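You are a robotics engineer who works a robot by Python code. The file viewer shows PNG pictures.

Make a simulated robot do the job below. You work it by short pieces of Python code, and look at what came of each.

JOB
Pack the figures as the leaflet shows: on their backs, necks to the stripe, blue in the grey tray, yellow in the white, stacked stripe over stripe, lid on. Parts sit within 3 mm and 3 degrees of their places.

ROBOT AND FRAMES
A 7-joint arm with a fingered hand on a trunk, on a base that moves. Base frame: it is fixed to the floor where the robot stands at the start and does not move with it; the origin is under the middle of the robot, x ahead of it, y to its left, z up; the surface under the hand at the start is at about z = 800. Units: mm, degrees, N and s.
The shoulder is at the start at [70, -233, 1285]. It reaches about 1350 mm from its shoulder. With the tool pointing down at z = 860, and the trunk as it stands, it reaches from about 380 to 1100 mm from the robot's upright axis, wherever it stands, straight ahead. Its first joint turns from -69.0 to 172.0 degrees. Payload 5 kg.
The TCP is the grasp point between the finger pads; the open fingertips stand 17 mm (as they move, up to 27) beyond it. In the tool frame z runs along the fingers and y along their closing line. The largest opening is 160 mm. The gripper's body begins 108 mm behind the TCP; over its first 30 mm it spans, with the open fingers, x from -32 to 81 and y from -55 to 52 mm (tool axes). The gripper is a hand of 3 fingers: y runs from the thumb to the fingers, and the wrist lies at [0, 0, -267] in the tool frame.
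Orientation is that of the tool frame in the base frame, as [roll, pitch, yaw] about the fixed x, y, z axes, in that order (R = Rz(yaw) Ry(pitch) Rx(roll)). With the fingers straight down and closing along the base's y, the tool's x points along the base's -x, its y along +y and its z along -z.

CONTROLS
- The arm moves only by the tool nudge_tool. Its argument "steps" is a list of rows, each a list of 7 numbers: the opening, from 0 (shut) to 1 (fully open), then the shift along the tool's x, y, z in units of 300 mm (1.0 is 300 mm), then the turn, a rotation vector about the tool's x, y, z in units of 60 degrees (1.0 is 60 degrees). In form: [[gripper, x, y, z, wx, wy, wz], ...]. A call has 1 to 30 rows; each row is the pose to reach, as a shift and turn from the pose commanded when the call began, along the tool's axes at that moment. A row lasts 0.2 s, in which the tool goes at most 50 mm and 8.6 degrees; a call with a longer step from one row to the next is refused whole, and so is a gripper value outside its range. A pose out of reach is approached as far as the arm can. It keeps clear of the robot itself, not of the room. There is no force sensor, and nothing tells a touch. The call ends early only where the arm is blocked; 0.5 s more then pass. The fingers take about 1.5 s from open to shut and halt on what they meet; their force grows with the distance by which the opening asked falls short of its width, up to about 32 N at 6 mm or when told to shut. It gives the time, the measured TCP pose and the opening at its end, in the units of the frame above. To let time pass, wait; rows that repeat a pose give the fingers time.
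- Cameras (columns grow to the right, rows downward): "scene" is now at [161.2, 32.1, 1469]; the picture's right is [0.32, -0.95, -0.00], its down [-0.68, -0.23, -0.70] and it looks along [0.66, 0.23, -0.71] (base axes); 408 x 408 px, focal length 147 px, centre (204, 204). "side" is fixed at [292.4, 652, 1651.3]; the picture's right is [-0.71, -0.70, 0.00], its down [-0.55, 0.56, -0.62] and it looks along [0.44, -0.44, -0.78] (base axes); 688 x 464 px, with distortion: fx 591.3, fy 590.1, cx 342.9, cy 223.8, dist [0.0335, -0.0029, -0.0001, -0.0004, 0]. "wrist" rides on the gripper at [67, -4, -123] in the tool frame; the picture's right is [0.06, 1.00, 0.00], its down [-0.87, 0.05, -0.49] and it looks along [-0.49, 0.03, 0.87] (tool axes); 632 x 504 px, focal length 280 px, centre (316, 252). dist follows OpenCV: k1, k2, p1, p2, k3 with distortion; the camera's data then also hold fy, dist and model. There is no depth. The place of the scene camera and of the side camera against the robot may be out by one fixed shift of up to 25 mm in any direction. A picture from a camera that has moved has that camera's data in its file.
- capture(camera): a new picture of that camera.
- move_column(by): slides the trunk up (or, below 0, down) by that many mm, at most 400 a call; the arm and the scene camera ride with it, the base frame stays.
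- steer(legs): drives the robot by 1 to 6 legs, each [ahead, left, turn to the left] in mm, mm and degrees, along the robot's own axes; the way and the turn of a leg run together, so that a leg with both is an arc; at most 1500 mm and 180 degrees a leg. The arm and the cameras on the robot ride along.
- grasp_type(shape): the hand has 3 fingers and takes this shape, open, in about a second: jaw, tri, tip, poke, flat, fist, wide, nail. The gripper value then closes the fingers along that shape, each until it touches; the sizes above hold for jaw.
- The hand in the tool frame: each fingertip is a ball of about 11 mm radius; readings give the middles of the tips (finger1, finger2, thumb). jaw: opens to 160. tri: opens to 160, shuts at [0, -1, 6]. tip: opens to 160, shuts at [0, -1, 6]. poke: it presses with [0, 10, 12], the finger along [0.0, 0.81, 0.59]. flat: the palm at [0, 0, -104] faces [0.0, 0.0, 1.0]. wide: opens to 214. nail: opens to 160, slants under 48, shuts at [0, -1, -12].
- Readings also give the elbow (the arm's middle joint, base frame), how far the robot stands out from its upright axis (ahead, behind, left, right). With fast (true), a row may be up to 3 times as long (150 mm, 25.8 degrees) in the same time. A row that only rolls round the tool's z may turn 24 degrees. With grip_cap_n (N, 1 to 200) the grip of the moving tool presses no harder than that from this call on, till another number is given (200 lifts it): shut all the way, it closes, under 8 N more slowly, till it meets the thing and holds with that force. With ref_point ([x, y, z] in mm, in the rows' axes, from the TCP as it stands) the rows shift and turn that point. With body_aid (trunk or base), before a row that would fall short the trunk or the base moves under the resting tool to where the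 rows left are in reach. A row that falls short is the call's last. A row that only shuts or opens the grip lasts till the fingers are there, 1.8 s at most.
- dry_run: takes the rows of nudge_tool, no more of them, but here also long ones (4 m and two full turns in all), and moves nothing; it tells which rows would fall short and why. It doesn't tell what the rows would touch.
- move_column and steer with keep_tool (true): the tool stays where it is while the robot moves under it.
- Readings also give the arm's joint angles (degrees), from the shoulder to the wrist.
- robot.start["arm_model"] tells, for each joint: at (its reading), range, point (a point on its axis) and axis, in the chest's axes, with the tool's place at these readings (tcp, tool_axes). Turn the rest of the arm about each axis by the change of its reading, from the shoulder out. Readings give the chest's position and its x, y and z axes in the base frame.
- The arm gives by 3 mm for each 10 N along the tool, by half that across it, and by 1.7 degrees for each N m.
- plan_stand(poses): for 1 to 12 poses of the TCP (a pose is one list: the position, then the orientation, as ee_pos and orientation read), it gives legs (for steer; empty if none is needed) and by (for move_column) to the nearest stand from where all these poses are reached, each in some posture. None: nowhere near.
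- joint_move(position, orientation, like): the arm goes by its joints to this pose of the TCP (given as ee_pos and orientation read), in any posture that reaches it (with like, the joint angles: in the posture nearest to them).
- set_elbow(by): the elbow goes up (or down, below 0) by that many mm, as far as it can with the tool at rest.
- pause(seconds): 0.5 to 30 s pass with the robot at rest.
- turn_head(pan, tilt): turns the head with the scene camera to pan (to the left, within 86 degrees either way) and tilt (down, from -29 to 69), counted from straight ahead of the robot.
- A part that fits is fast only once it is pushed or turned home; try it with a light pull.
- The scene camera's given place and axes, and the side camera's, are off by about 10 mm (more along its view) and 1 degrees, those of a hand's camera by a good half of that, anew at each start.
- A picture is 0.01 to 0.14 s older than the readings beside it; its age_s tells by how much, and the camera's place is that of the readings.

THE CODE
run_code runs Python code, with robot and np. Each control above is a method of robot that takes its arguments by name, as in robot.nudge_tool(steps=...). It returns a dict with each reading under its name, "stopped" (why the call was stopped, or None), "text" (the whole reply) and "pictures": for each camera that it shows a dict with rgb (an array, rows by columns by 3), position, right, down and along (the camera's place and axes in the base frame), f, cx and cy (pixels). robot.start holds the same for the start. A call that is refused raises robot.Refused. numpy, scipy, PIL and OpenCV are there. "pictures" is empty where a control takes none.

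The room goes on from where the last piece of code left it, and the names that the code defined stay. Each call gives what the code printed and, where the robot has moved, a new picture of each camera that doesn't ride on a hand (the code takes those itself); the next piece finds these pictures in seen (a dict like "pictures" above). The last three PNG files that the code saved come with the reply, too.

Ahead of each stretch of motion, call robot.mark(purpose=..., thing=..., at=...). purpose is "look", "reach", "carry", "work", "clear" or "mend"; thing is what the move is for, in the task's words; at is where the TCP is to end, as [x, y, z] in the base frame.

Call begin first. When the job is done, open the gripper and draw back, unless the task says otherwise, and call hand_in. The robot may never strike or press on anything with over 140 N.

Request:
begin()

```text
The code runs in /workdir/runs/start0.
t: 0.0
ee_pos: [800.3, 41.1, 1090.0]
orientation: [180.0, -0.1, -180.0]
width: 159.8
shape: jaw
fingertips: [[15.3, 90.1, 7.6], [-15.1, 90.1, 7.0], [0.4, -92.9, 5.4]]
joint angles: [111.4, 14.1, -102.4, 88.3, -83.7, 20.7, 73.1]
elbow: [589.9, -335.4, 1482.1]
trunk travel left (down, up): [-675.0, 265.0]
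robot x, y, heading: [-2.3, 2.2, 0.0]
stands out: [857.0, 280.0, 280.0, 423.0]
chest position: [7.1, -1.6, 1284.5]
chest axes: [[1.0, 0.0, -0.0052], [0.0, 1.0, 0.0021], [0.0052, -0.0021, 1.0]]
head pan, tilt: [18.8, 45.2]
at 0 s; pictures: scene, side
```

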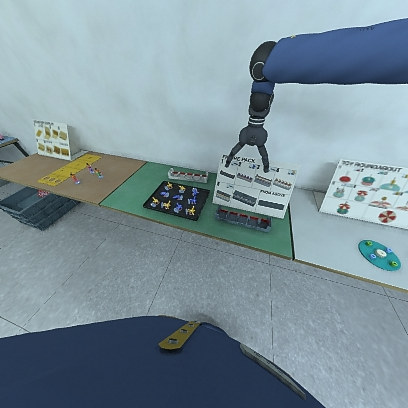

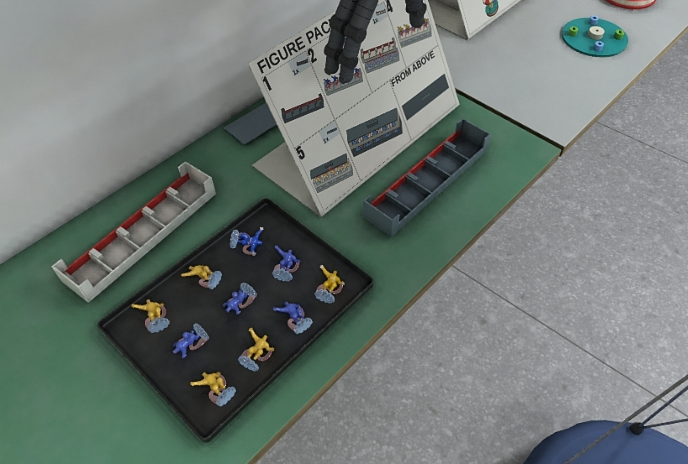

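```python
import numpy as np, cv2, json
from PIL import Image
print({k:v for k,v in robot.start.items() if k not in('pictures','text')})
P={}
for c in ['scene','side','wrist']:
    r=robot.capture(camera=c)
    p=r['pictures'][c]; P[c]=p
    print(c,{k:v for k,v in p.items() if k!='rgb'})
def save(rgb,name,s=1,box=None):
    if box is not None: rgb=rgb[box[1]:box[3],box[0]:box[2]]
    im=Image.fromarray(np.ascontiguousarray(rgb))
    if s!=1: im=im.resize((int(im.width*s),int(im.height*s)),Image.LANCZOS)
    im.save(name)
save(P['wrist']['rgb'],'w.png',2)
save(P['side']['rgb'],'s.png',2)
save(P['scene']['rgb'],'sc.png',6,(130,140,320,260))
```

```text
{'stopped': None, 't': 0.0, 'ee_pos': [800.3, 41.1, 1090.0], 'orientation': [180.0, -0.1, -180.0], 'width': 159.8, 'shape': 'jaw', 'fingertips': [[15.3, 90.1, 7.6], [-15.1, 90.1, 7.0], [0.4, -92.9, 5.4]], 'joint angles': [111.4, 14.1, -102.4, 88.3, -83.7, 20.7, 73.1], 'elbow': [589.9, -335.4, 1482.1], 'trunk travel left (down, up)': [-675.0, 265.0], 'robot x, y, heading': [-2.3, 2.2, 0.0], 'stands out': [857.0, 280.0, 280.0, 423.0], 'chest position': [7.1, -1.6, 1284.5], 'chest axes': [[1.0, 0.0, -0.0052], [0.0, 1.0, 0.0021], [0.0052, -0.0021, 1.0]], 'head pan, tilt': [18.8, 45.2], 'arm_model': {'at': [111.38, 14.14, -102.38, 88.3, -83.74, 20.65, 73.05], 'range': [[-66.0, 170.0], [-23.0, 147.0], [-147.0, 147.0], [2.0, 144.0], [-84.0, 84.0], [-115.0, 115.0], [-172.0, 172.0]], 'point': [[63.3, -142.6, 1.2], [63.3, -230.5, 1.4], [215.1, -271.5, 61.8], [580.7, -331.6, 198.6], [753.3, 56.6, 168.8], [785.9, 46.5, 80.9], [786.4, 46.3, 25.9]], 'axis': [[0.0, -1.0, 0.0021], [0.3694, -0.002, -0.9293], [0.9011, -0.2436, 0.3587], [-0.3121, 0.2099, 0.9266], [0.8918, -0.2716, 0.3619], [0.2917, 0.9565, -0.0009], [0.0092, -0.0037, -1.0]],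 'slides': [False, False, False, False, False, False, False], 'tcp': [788.4, 45.6, -185.8], 'tool_axes': [[-1.0, 0.0002, -0.0092], [0.0002, 1.0, -0.0037], [0.0092, -0.0037, -1.0]]}}
scene {'position': array([ 161.2,   32.1, 1469. ]), 'right': array([ 0.3216, -0.9469, -0.0037]), 'down': array([-0.676 , -0.2268, -0.7011]), 'along': array([ 0.6631,  0.2279, -0.713 ]), 'f': 147.1, 'cx': 204.0, 'cy': 204.0, 'age_s': 0.041}
side {'position': array([ 292.4,  652. , 1651.3]), 'right': array([-0.7112, -0.703 ,  0.    ]), 'down': array([-0.5494,  0.5558, -0.6239]), 'along': array([ 0.4386, -0.4437, -0.7815]), 'f': 591.3, 'cx': 342.9, 'cy': 223.8, 'fy': 590.1, 'dist': array([ 0.0335, -0.0029, -0.0001, -0.0004,  0.    ]), 'model': 'radial', 'age_s': 0.097}
wrist {'position': array([ 732.9,   36.5, 1213.4]), 'right': array([-0.0629,  0.9981,  0.0014]), 'down': array([0.87  , 0.0541, 0.49  ]), 'along': array([ 0.4889,  0.032 , -0.8717]), 'f': 279.9, 'cx': 316.0, 'cy': 252.0, 'age_s': 0.026}
at 0 s; pictures: w.png, s.png, sc.png
```

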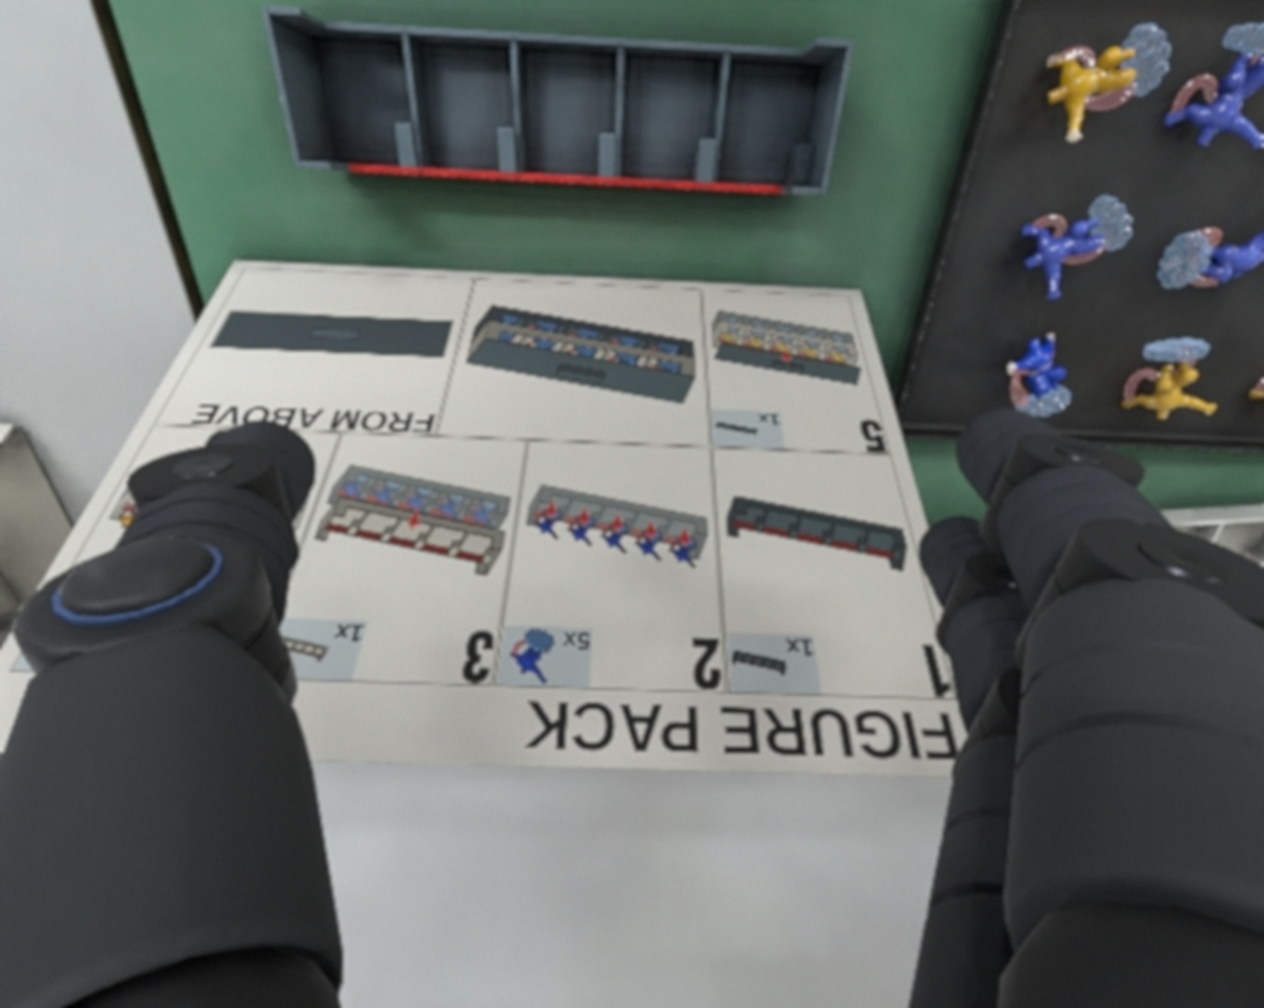

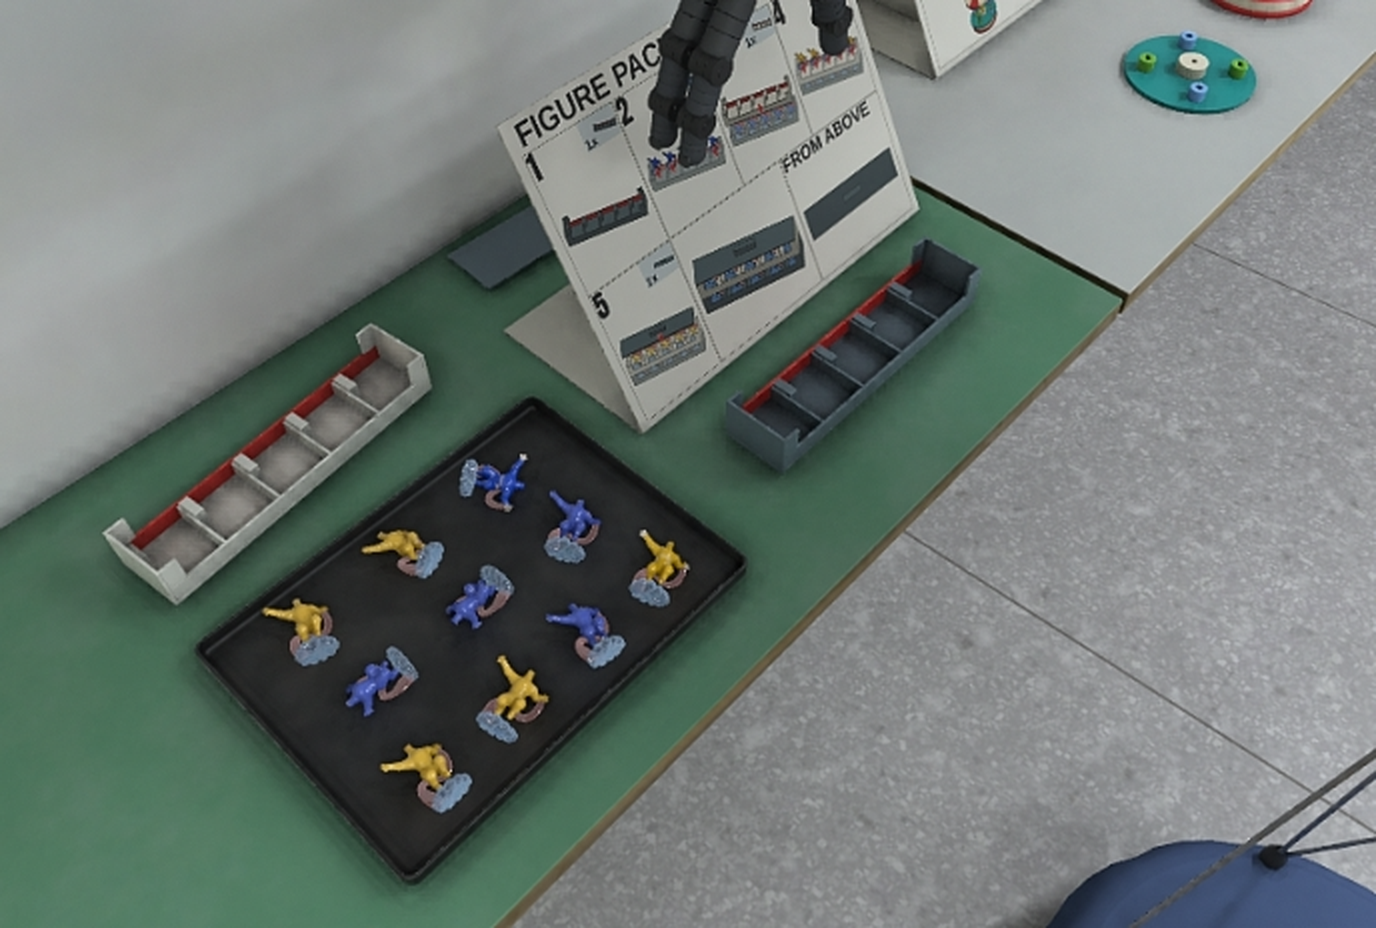

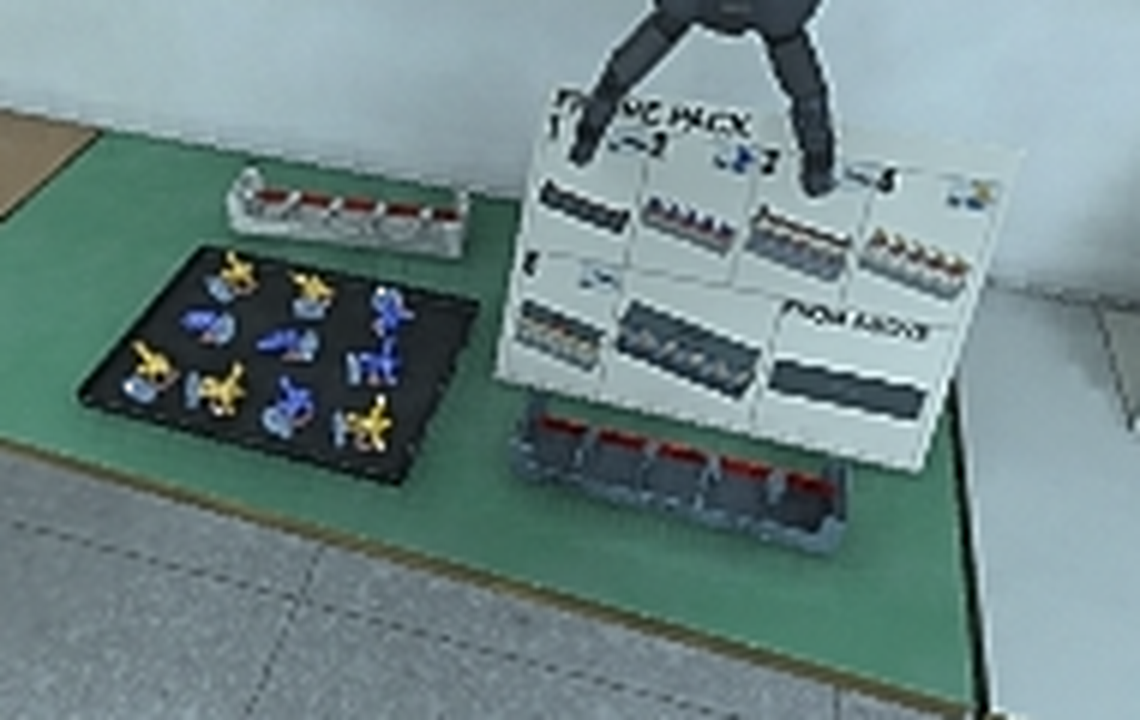

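```python
w=P['wrist']['rgb']
save(w[::-1,::-1],'a.png',4,(140,130,560,390))
save(w[::-1,::-1],'b.png',6,(0,270,150,504))
save(P['side']['rgb'],'c.png',5,(115,210,365,420))
r=robot.capture(camera='wrist'); print(np.abs(r['pictures']['wrist']['rgb'].astype(int)-w).mean())
```

```text
8.163777334070055
at 0 s; pictures: a.png, b.png, c.png
```

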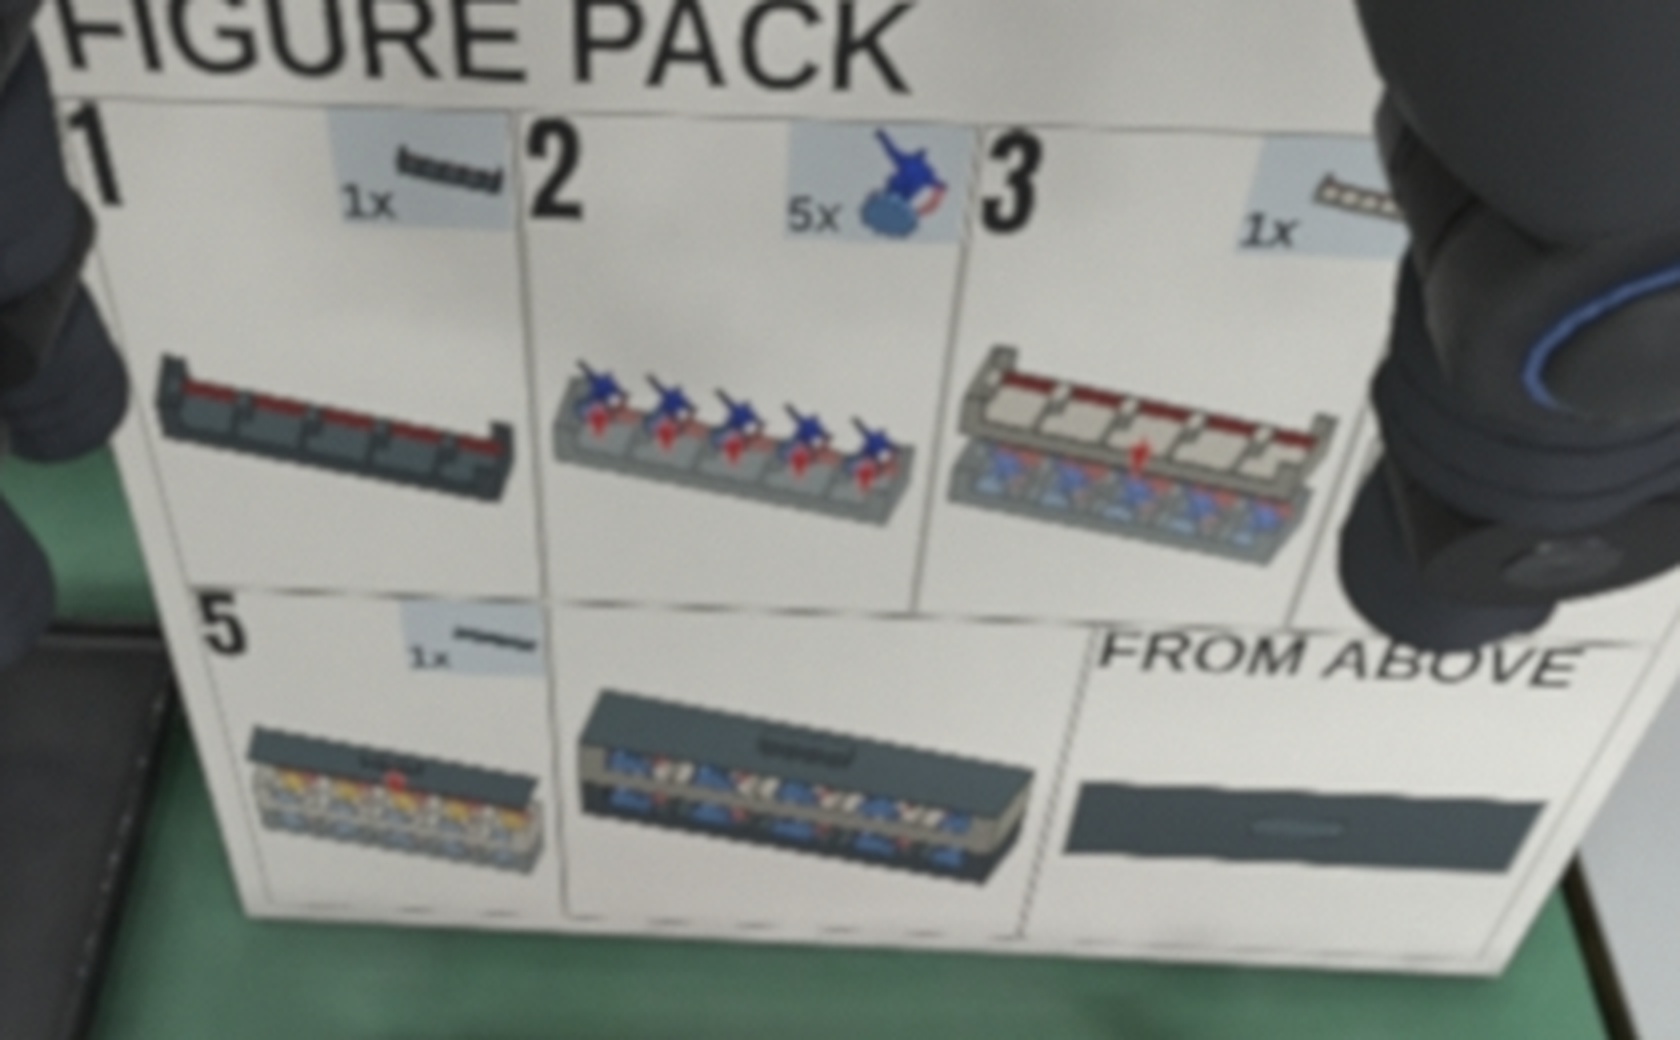

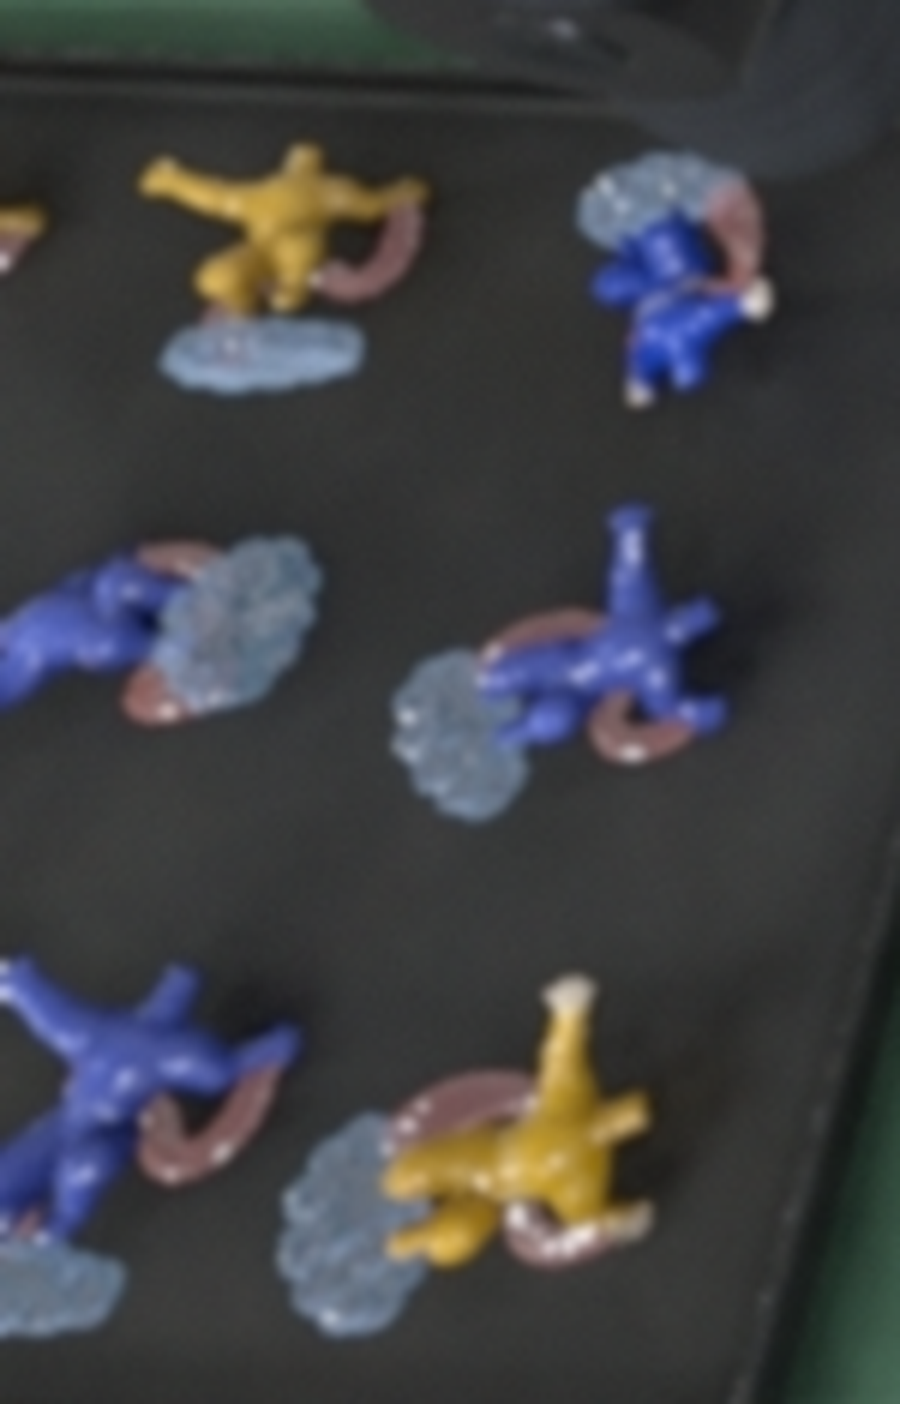

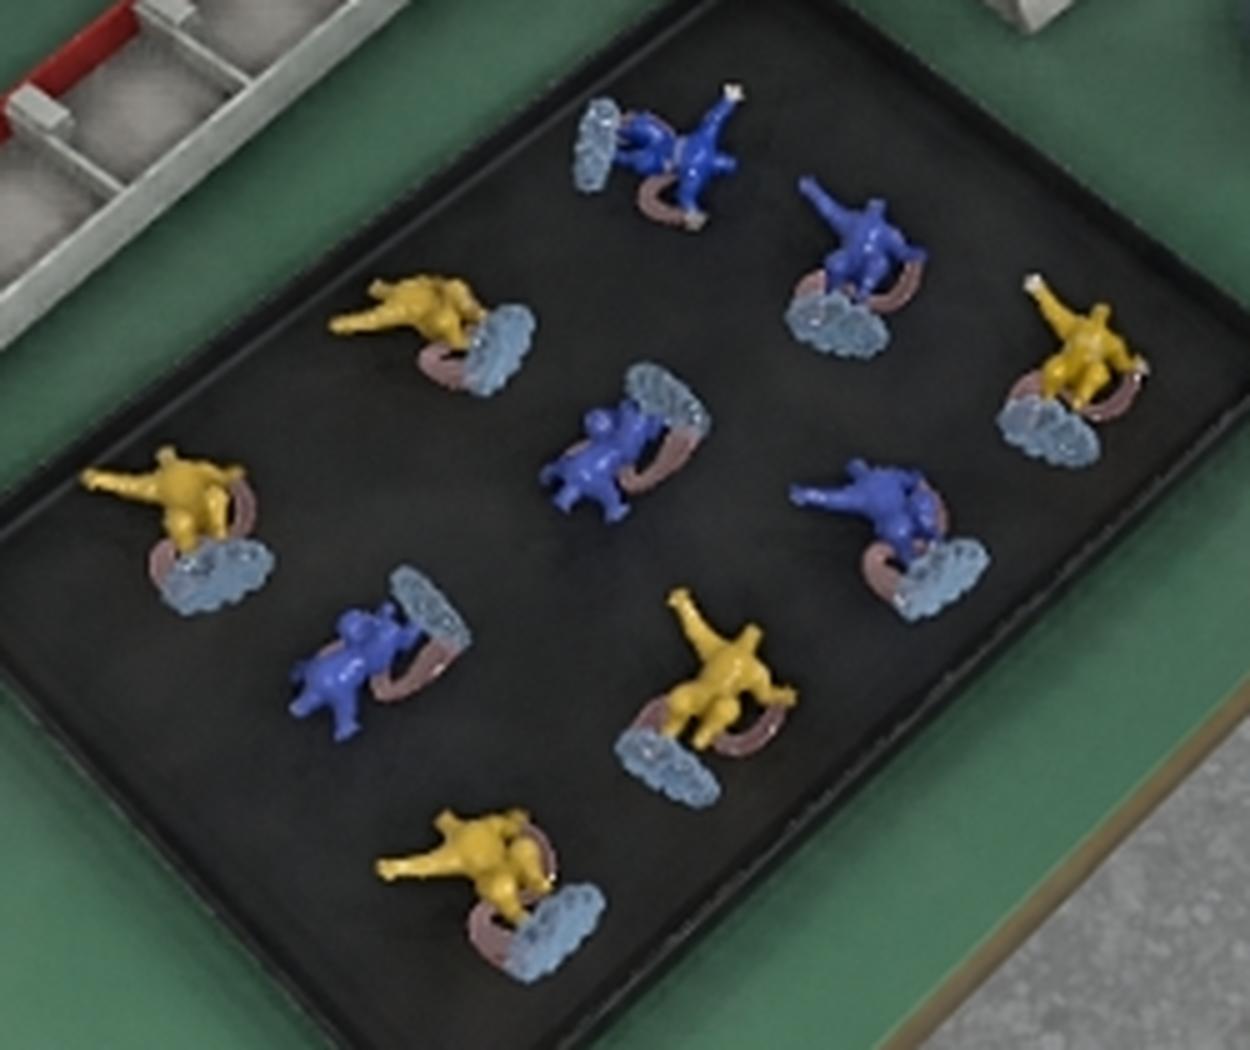

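```python
from scipy.spatial.transform import Rotation as Rot
from scipy.optimize import least_squares
import time
def cap(c,n=8):
    acc=0
    for i in range(n):
        r=robot.capture(camera=c); p=r['pictures'][c]
        acc=acc+p['rgb'].astype(np.float32)
    p=dict(p); p['rgbf']=acc/n; p['rgb']=np.clip(acc/n+0.5,0,255).astype(np.uint8)
    p['ee_pos']=r.get('ee_pos'); p['orientation']=r.get('orientation'); p['r']={k:v for k,v in r.items() if k not in ('pictures',)}
    return p
t0=time.time()
for c in ['scene','side','wrist']:
    P[c]=cap(c,16)
print(time.time()-t0, P['wrist']['r'])
def camR(p):
    R=np.array([p['right'],p['down'],p['along']],float)
    u,s,vt=np.linalg.svd(R); return u@vt
def proj(p,X):
    X=np.atleast_2d(np.array(X,float)); q=(X-p['position'])@camR(p).T
    x=q[:,0]/q[:,2]; y=q[:,1]/q[:,2]
    if 'dist' in p:
        k1,k2,p1,p2,k3=p['dist']; r2=x*x+y*y; k=1+k1*r2+k2*r2**2+k3*r2**3
        x,y=x*k+2*p1*x*y+p2*(r2+2*x*x), y*k+p1*(r2+2*y*y)+2*p2*x*y
    return np.c_[p['f']*x+p['cx'],p.get('fy',p['f'])*y+p['cy']]
def ray(p,uv):
    uv=np.atleast_2d(np.array(uv,float))
    if 'dist' in p:
        K=np.array([[p['f'],0,p['cx']],[0,p['fy'],p['cy']],[0,0,1]])
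        xy=cv2.undistortPoints(uv[:,None,:],K,np.array(p['dist']))[:,0,:]
    else: xy=(uv-[p['cx'],p['cy']])/p['f']
    d=np.c_[xy,np.ones(len(xy))]@camR(p)
    return d/np.linalg.norm(d,axis=1,keepdims=True)
def onz(p,uv,z):
    d=ray(p,uv); t=(z-p['position'][2])/d[:,2]
    return p['position']+d*t[:,None]
def tri(obs):
    A=np.zeros((3,3));b=np.zeros(3)
    for p,uv in obs:
        d=ray(p,uv)[0]; M=np.eye(3)-np.outer(d,d); A+=M; b+=M@p['position']
    X=np.linalg.solve(A,b)
    return X,[np.round(proj(p,X)[0]-uv,1) for p,uv in obs]
def ortho(p,x0,x1,y0,y1,z,s=2,grid=50):
    # picture up = +x, left=+y
    xs=np.arange(x1,x0,-1/s); ys=np.arange(y1,y0,-1/s)
    X,Y=np.meshgrid(xs,ys,indexing='ij')
    uv=proj(p,np.c_[X.ravel(),Y.ravel(),np.full(X.size,z)]).astype(np.float32)
    im=cv2.remap(p['rgb'],uv[:,0].reshape(X.shape),uv[:,1].reshape(X.shape),cv2.INTER_CUBIC)
    if grid:
        for x in np.arange(np.ceil(x0/grid)*grid,x1,grid):
            r=int(round((x1-x)*s)); cv2.line(im,(0,r),(12,r),(255,255,0),1); cv2.putText(im,str(int(x)),(14,r+4),0,0.4,(255,255,0),1)
            for y in np.arange(np.ceil(y0/grid)*grid,y1,grid):
                c=int(round((y1-y)*s)); cv2.drawMarker(im,(c,r),(0,255,255),cv2.MARKER_CROSS,6,1)
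        for y in np.arange(np.ceil(y0/grid)*grid,y1,grid):
            c=int(round((y1-y)*s)); cv2.line(im,(c,0),(c,12),(255,255,0),1); cv2.putText(im,str(int(y)),(c-12,24),0,0.4,(255,255,0),1)
    return im
save(ortho(P['side'],550,1150,-200,650,800,1.6),'a.png')
save(ortho(P['wrist'],550,1150,-200,650,800,1.6),'b.png')
save(ortho(P['scene'],550,1150,-200,650,800,1.6),'c.png')
```

```text
19.151318550109863 {'stopped': None, 'text': 'taken', 'taken': ''}
at 0 s; pictures: a.png, b.png, c.png
```

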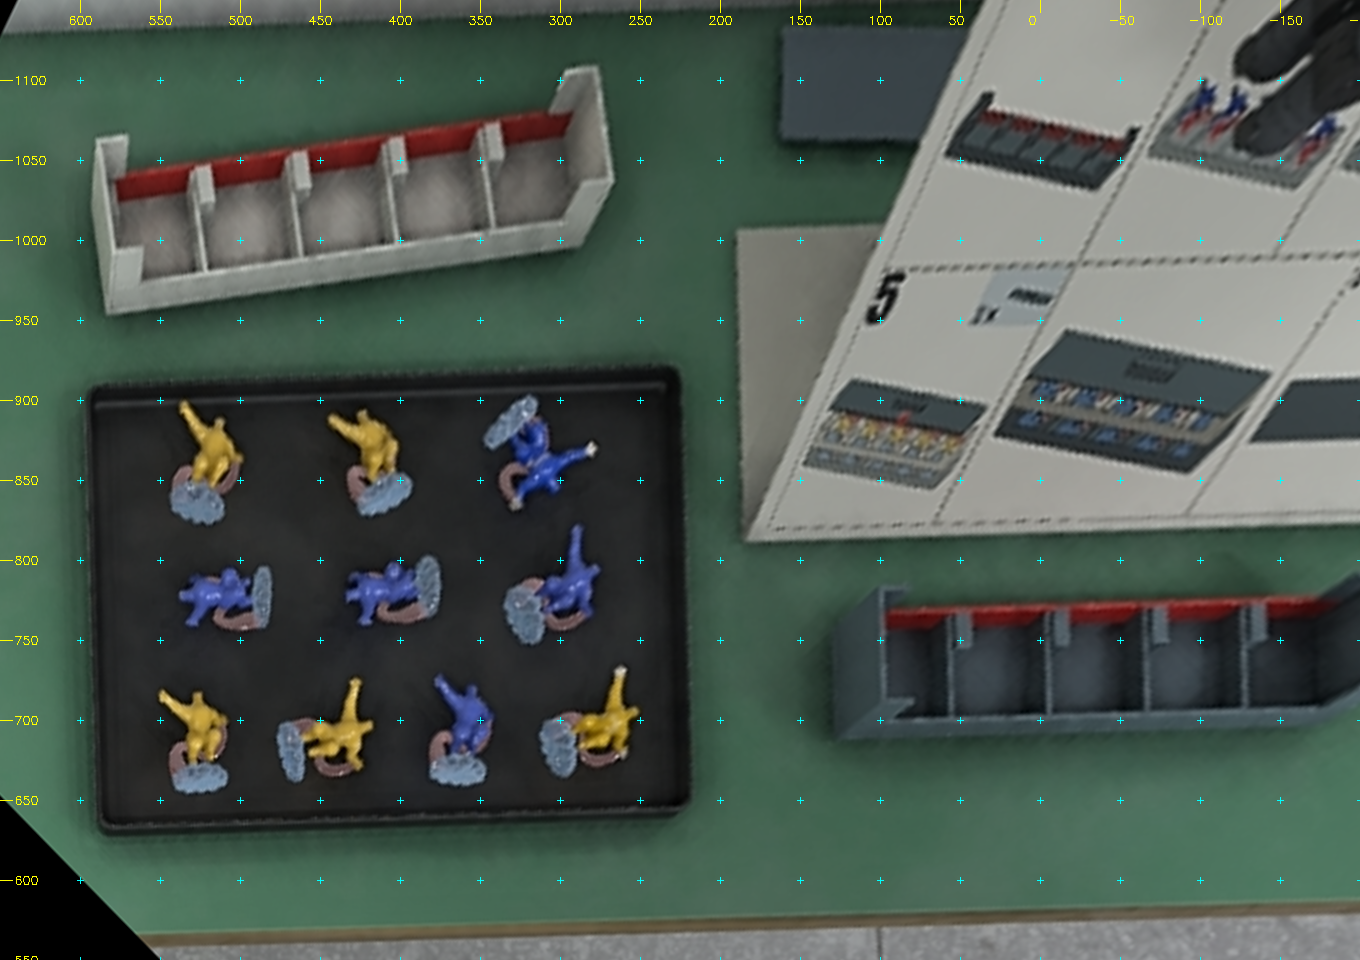

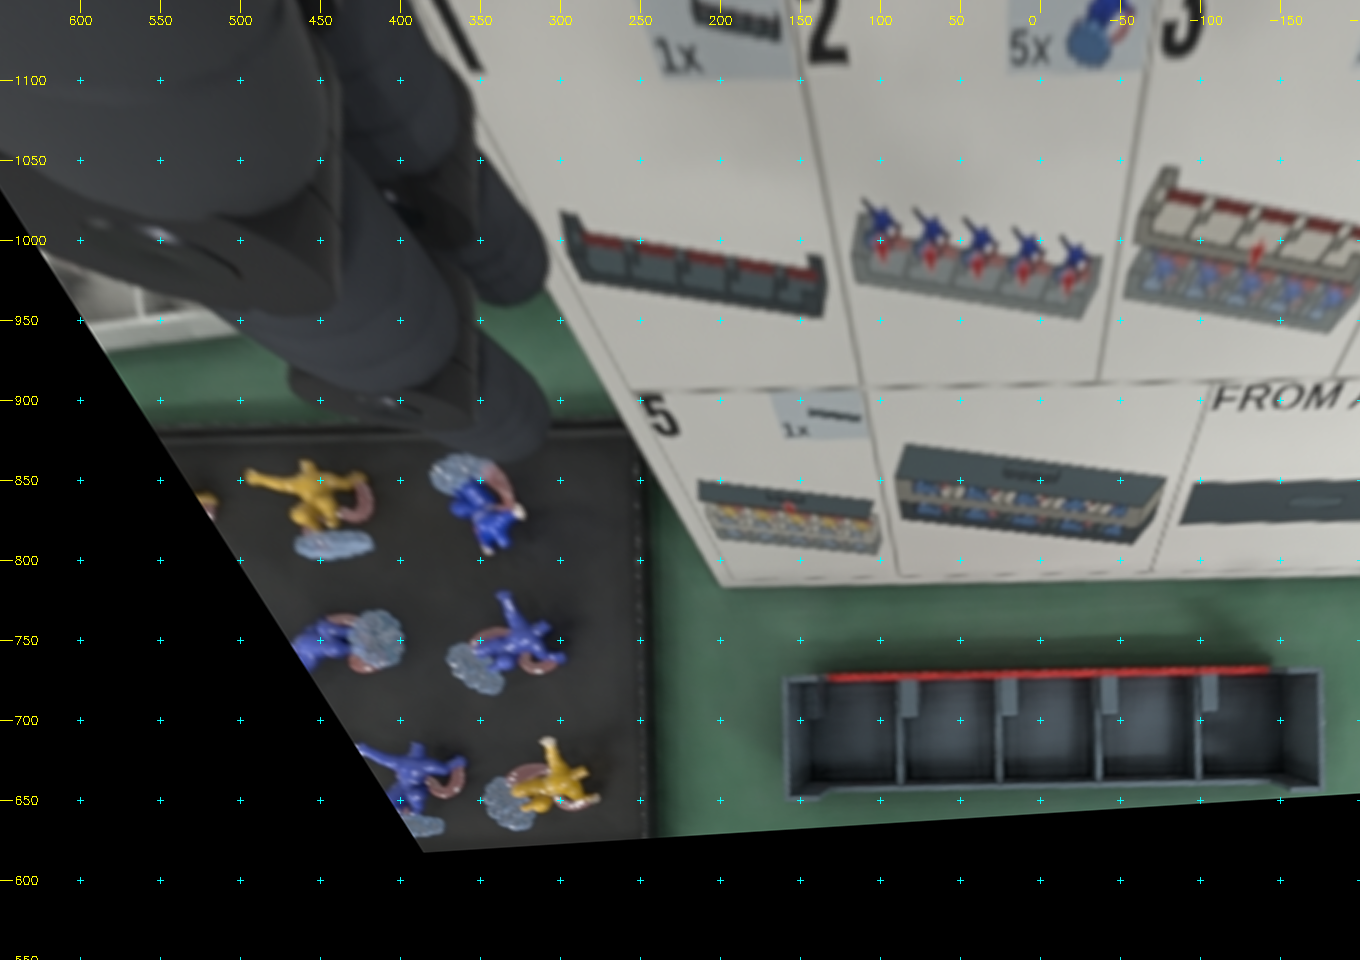

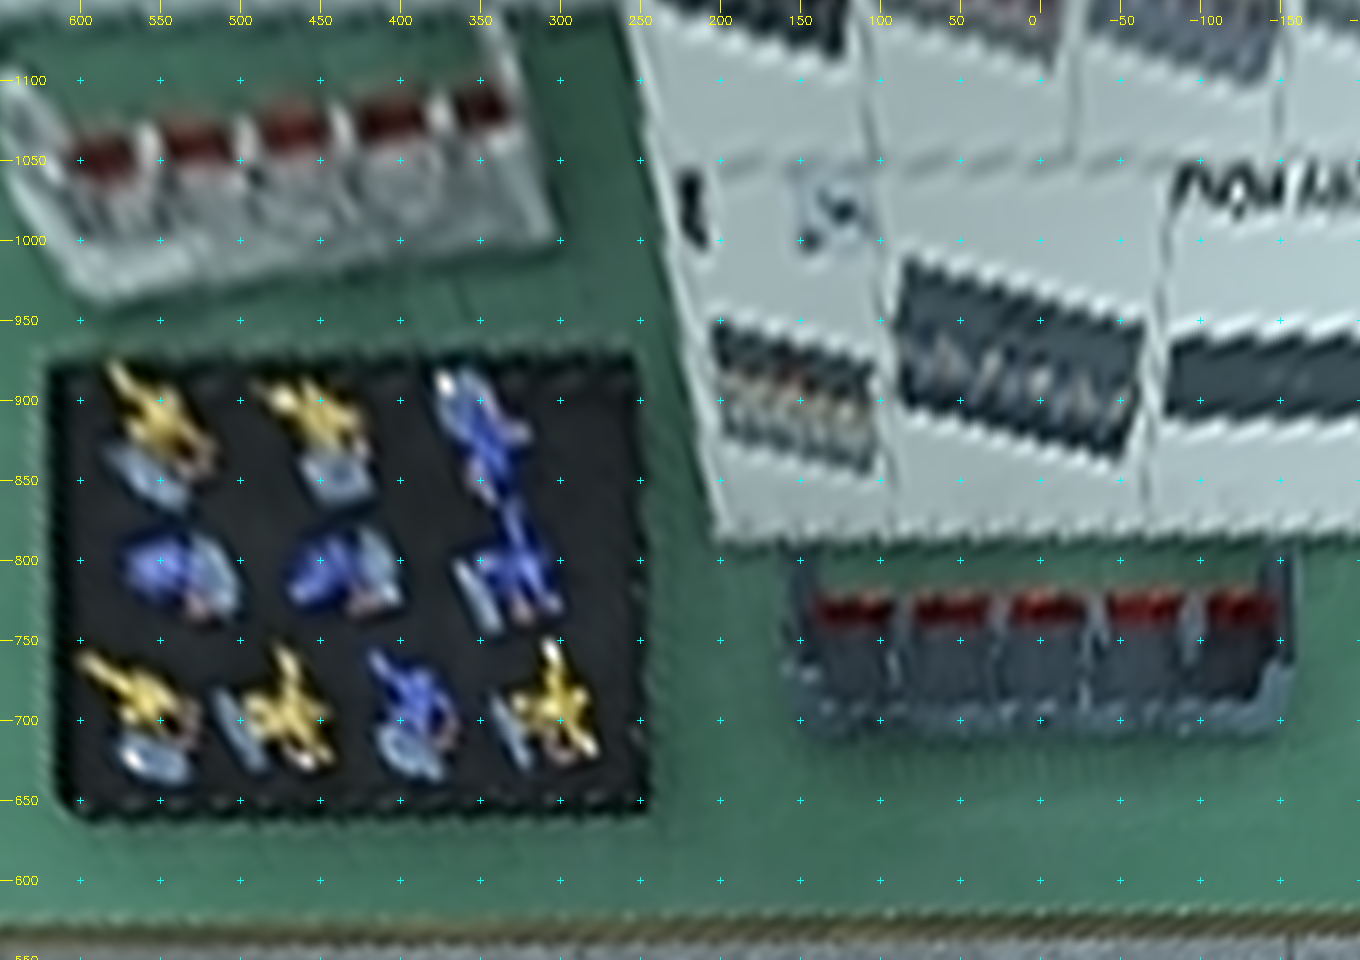

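```python
def sharp(f,sig=1.0,lam=0.01):
    # Wiener deconvolution with gaussian psf
    f=f.astype(np.float64); pad=16
    g=np.pad(f,((pad,pad),(pad,pad),(0,0)),mode='reflect')
    fy=np.fft.fftfreq(g.shape[0])[:,None]; fx=np.fft.fftfreq(g.shape[1])[None,:]
    H=np.exp(-2*np.pi**2*sig**2*(fx**2+fy**2))
    W=H*(1+lam)/(H*H+lam)
    o=np.real(np.fft.ifft2(np.fft.fft2(g,axes=(0,1))*W[:,:,None],axes=(0,1)))
    return np.clip(o[pad:-pad,pad:-pad],0,255).astype(np.uint8)
ws=sharp(P['wrist']['rgbf'],1.0,0.003)
save(ws[::-1,::-1],'a.png',7,(260,150,490,285))
save(ws[::-1,::-1],'b.png',7,(190,280,420,365))
save(ws[::-1,::-1],'c.png',5,(190,390,510,504))
```

```text
at 0 s; pictures: a.png, b.png, c.png
```

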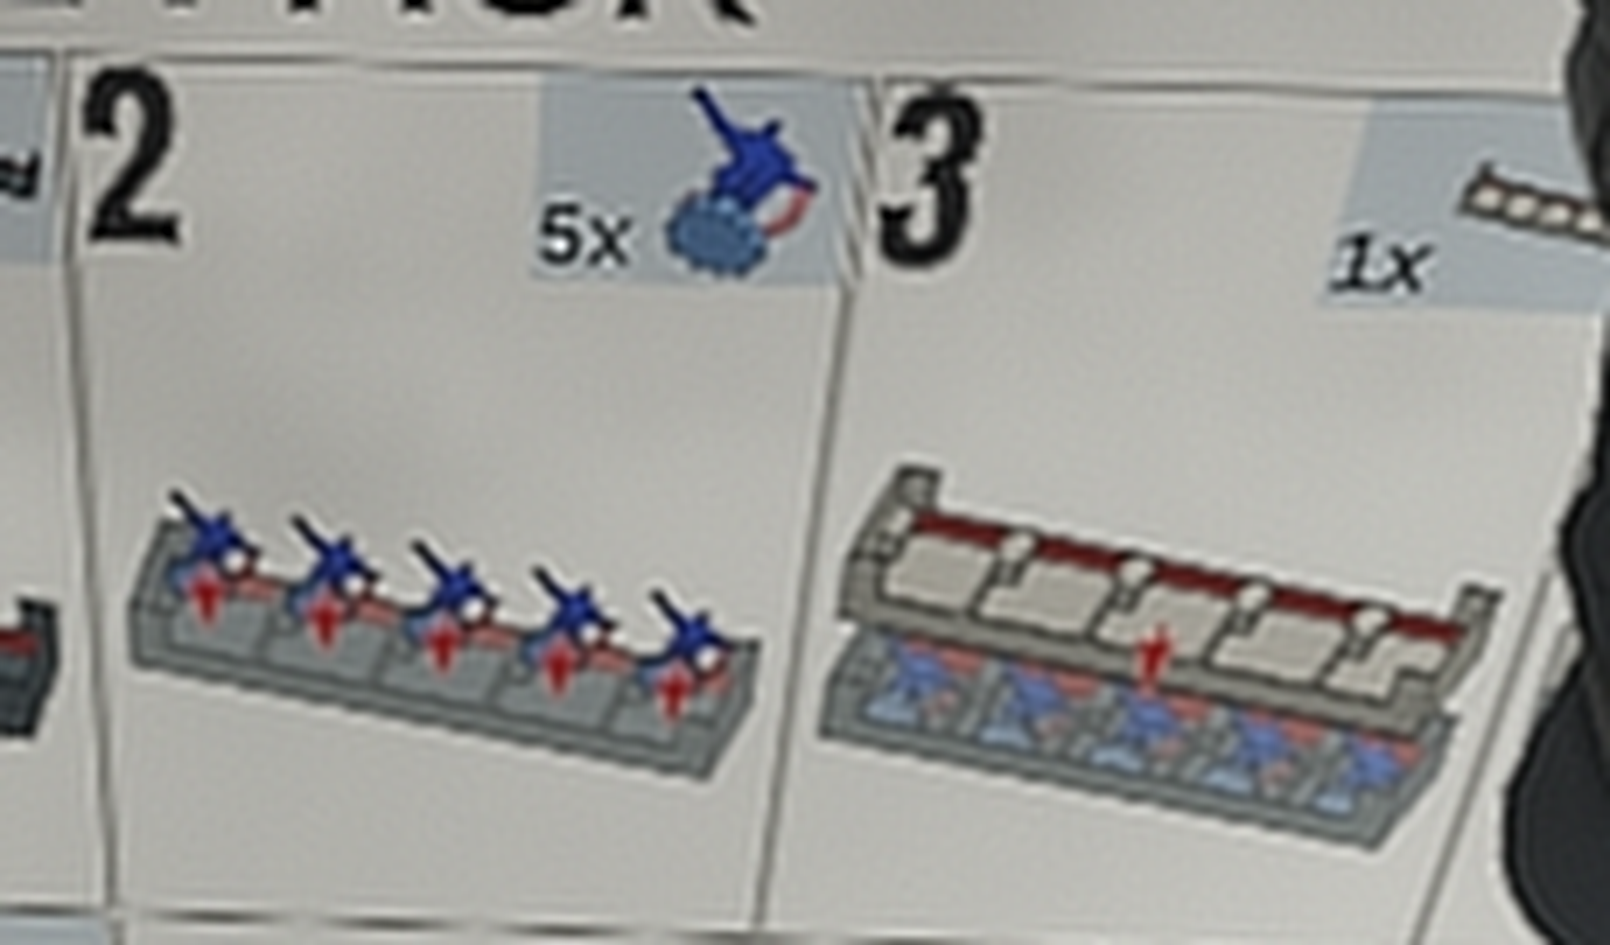

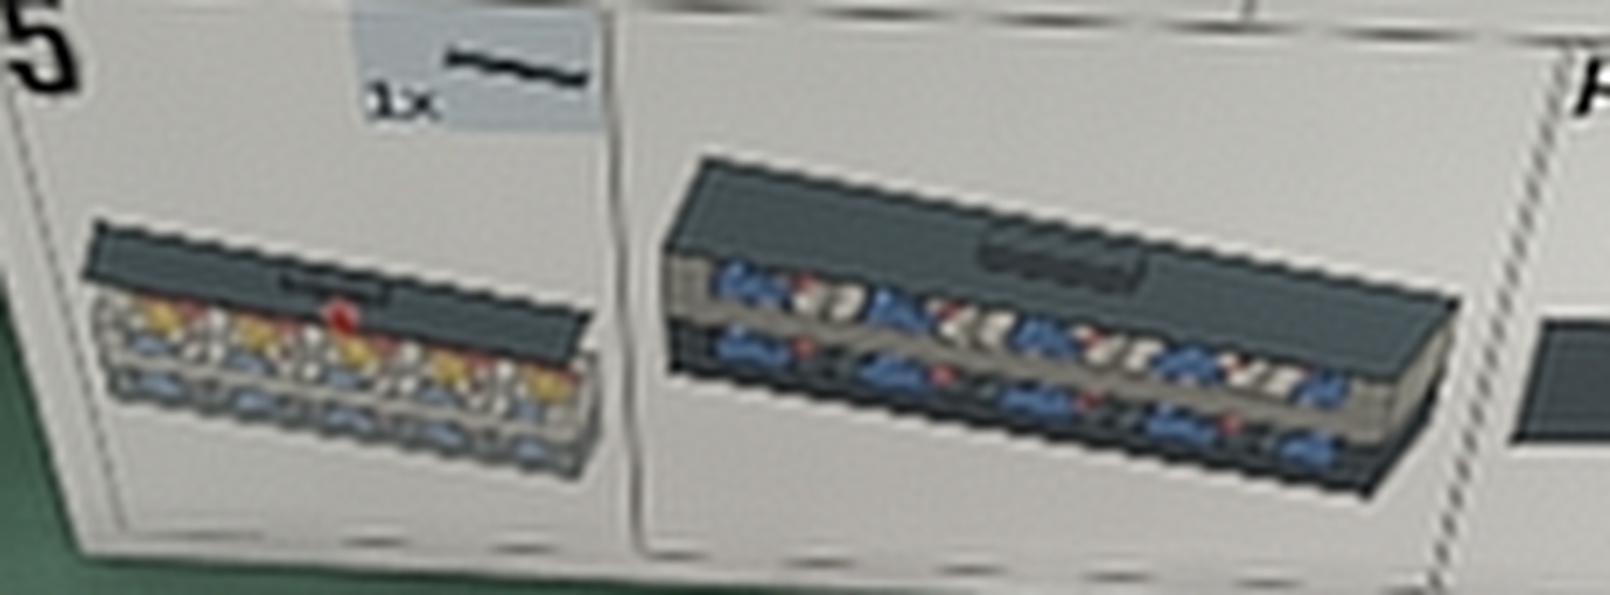

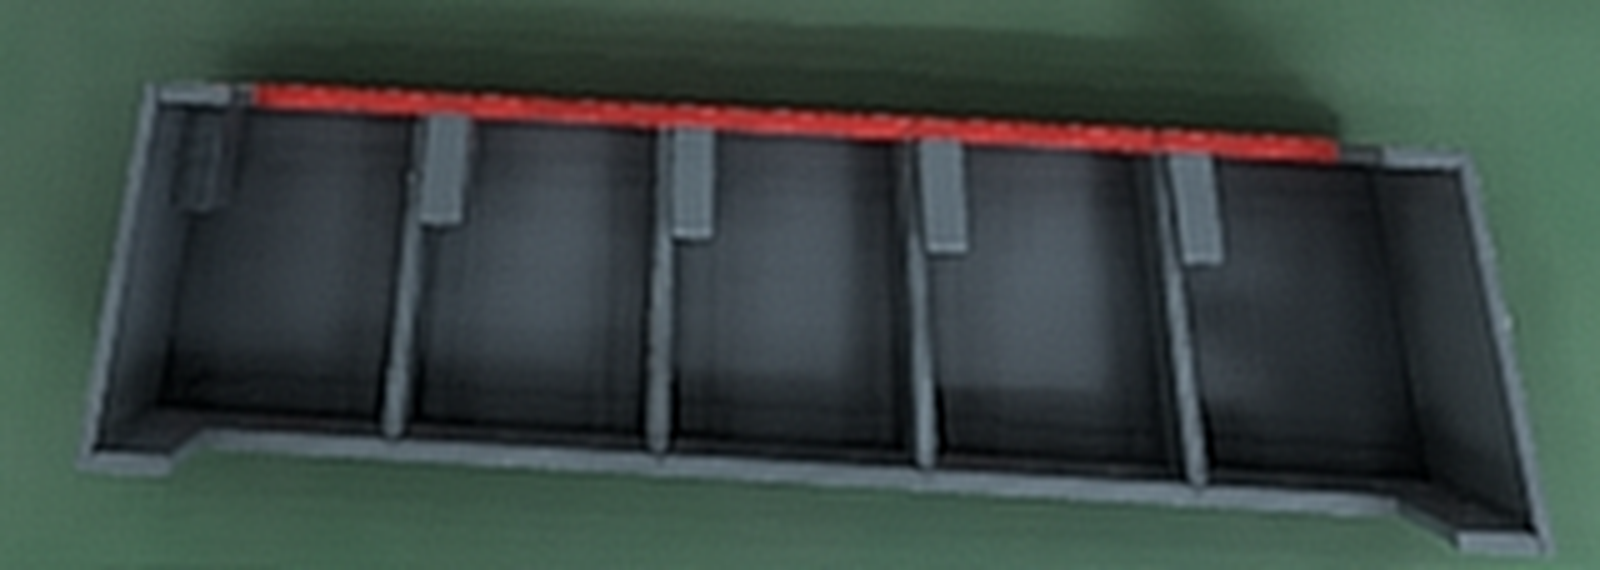

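```python
S,W,C=P['side'],P['wrist'],P['scene']
print('leaflet BL',tri([(S,(321.5,215.5)),(W,(430.5,145.5))]))
print('leaflet BR',tri([(S,(459.5,104.5)),(W,(117,130.5))]))
print('leaflet TL',tri([(S,(249,62)),(C,(221.7,154.7))]))
print('leaflet BL',tri([(S,(321.5,215.5)),(C,(212.5,203))]))
print('tray top corner near-left',tri([(S,(392,219)),(W,(425.5,21))]))
print('tray top corner near-right',tri([(S,(490.5,133)),(W,(132,4))]))
print('tray top corner far-left',tri([(S,(362.5,200.5)),(W,(412,97))]))
print('tray top corner far-right',tri([(S,(463,119.5)),(W,(149,83))]))
save(sharp(S['rgbf'],0.6,0.02),'a.png',8,(350,105,505,245))
save(sharp(S['rgbf'],0.6,0.02),'b.png',8,(40,150,230,310))
save(sharp(S['rgbf'],0.6,0.02),'c.png',6,(115,210,365,420))
```

```text
leaflet BL (array([788.42448006, 194.63858727, 825.94582532]), [array([4.1, 1.8]), array([1.9, 5.9])])
leaflet BR (array([ 785.337098  , -188.80279749,  860.1378398 ]), [array([ 1.5, -0.5]), array([2.9, 1.7])])
leaflet TL (array([ 957.35723193,  192.63748908, 1064.75419818]), [array([0.6, 3.7]), array([ 0.5, -0.9])])
leaflet BL (array([799.72665605, 192.94108006, 814.55734314]), [array([0.5, 1.8]), array([ 0.3, -0.5])])
tray top corner near-left (array([671.03934259, 141.03747249, 874.34202378]), [array([4.1, 0.5]), array([2.8, 7.7])])
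tray top corner near-right (array([ 674.46884608, -127.35864185,  893.16385106]), [array([ 0.4, -0.2]), array([1.1, 0.9])])
tray top corner far-left (array([735.32194724, 144.32303393, 870.77524211]), [array([4.5, 1.2]), array([2.7, 7.4])])
tray top corner far-right (array([ 734.78738026, -126.00829032,  890.43375412]), [array([ 1.3, -0.4]), array([2.7, 2. ])])
at 0 s; pictures: a.png, b.png, c.png
```

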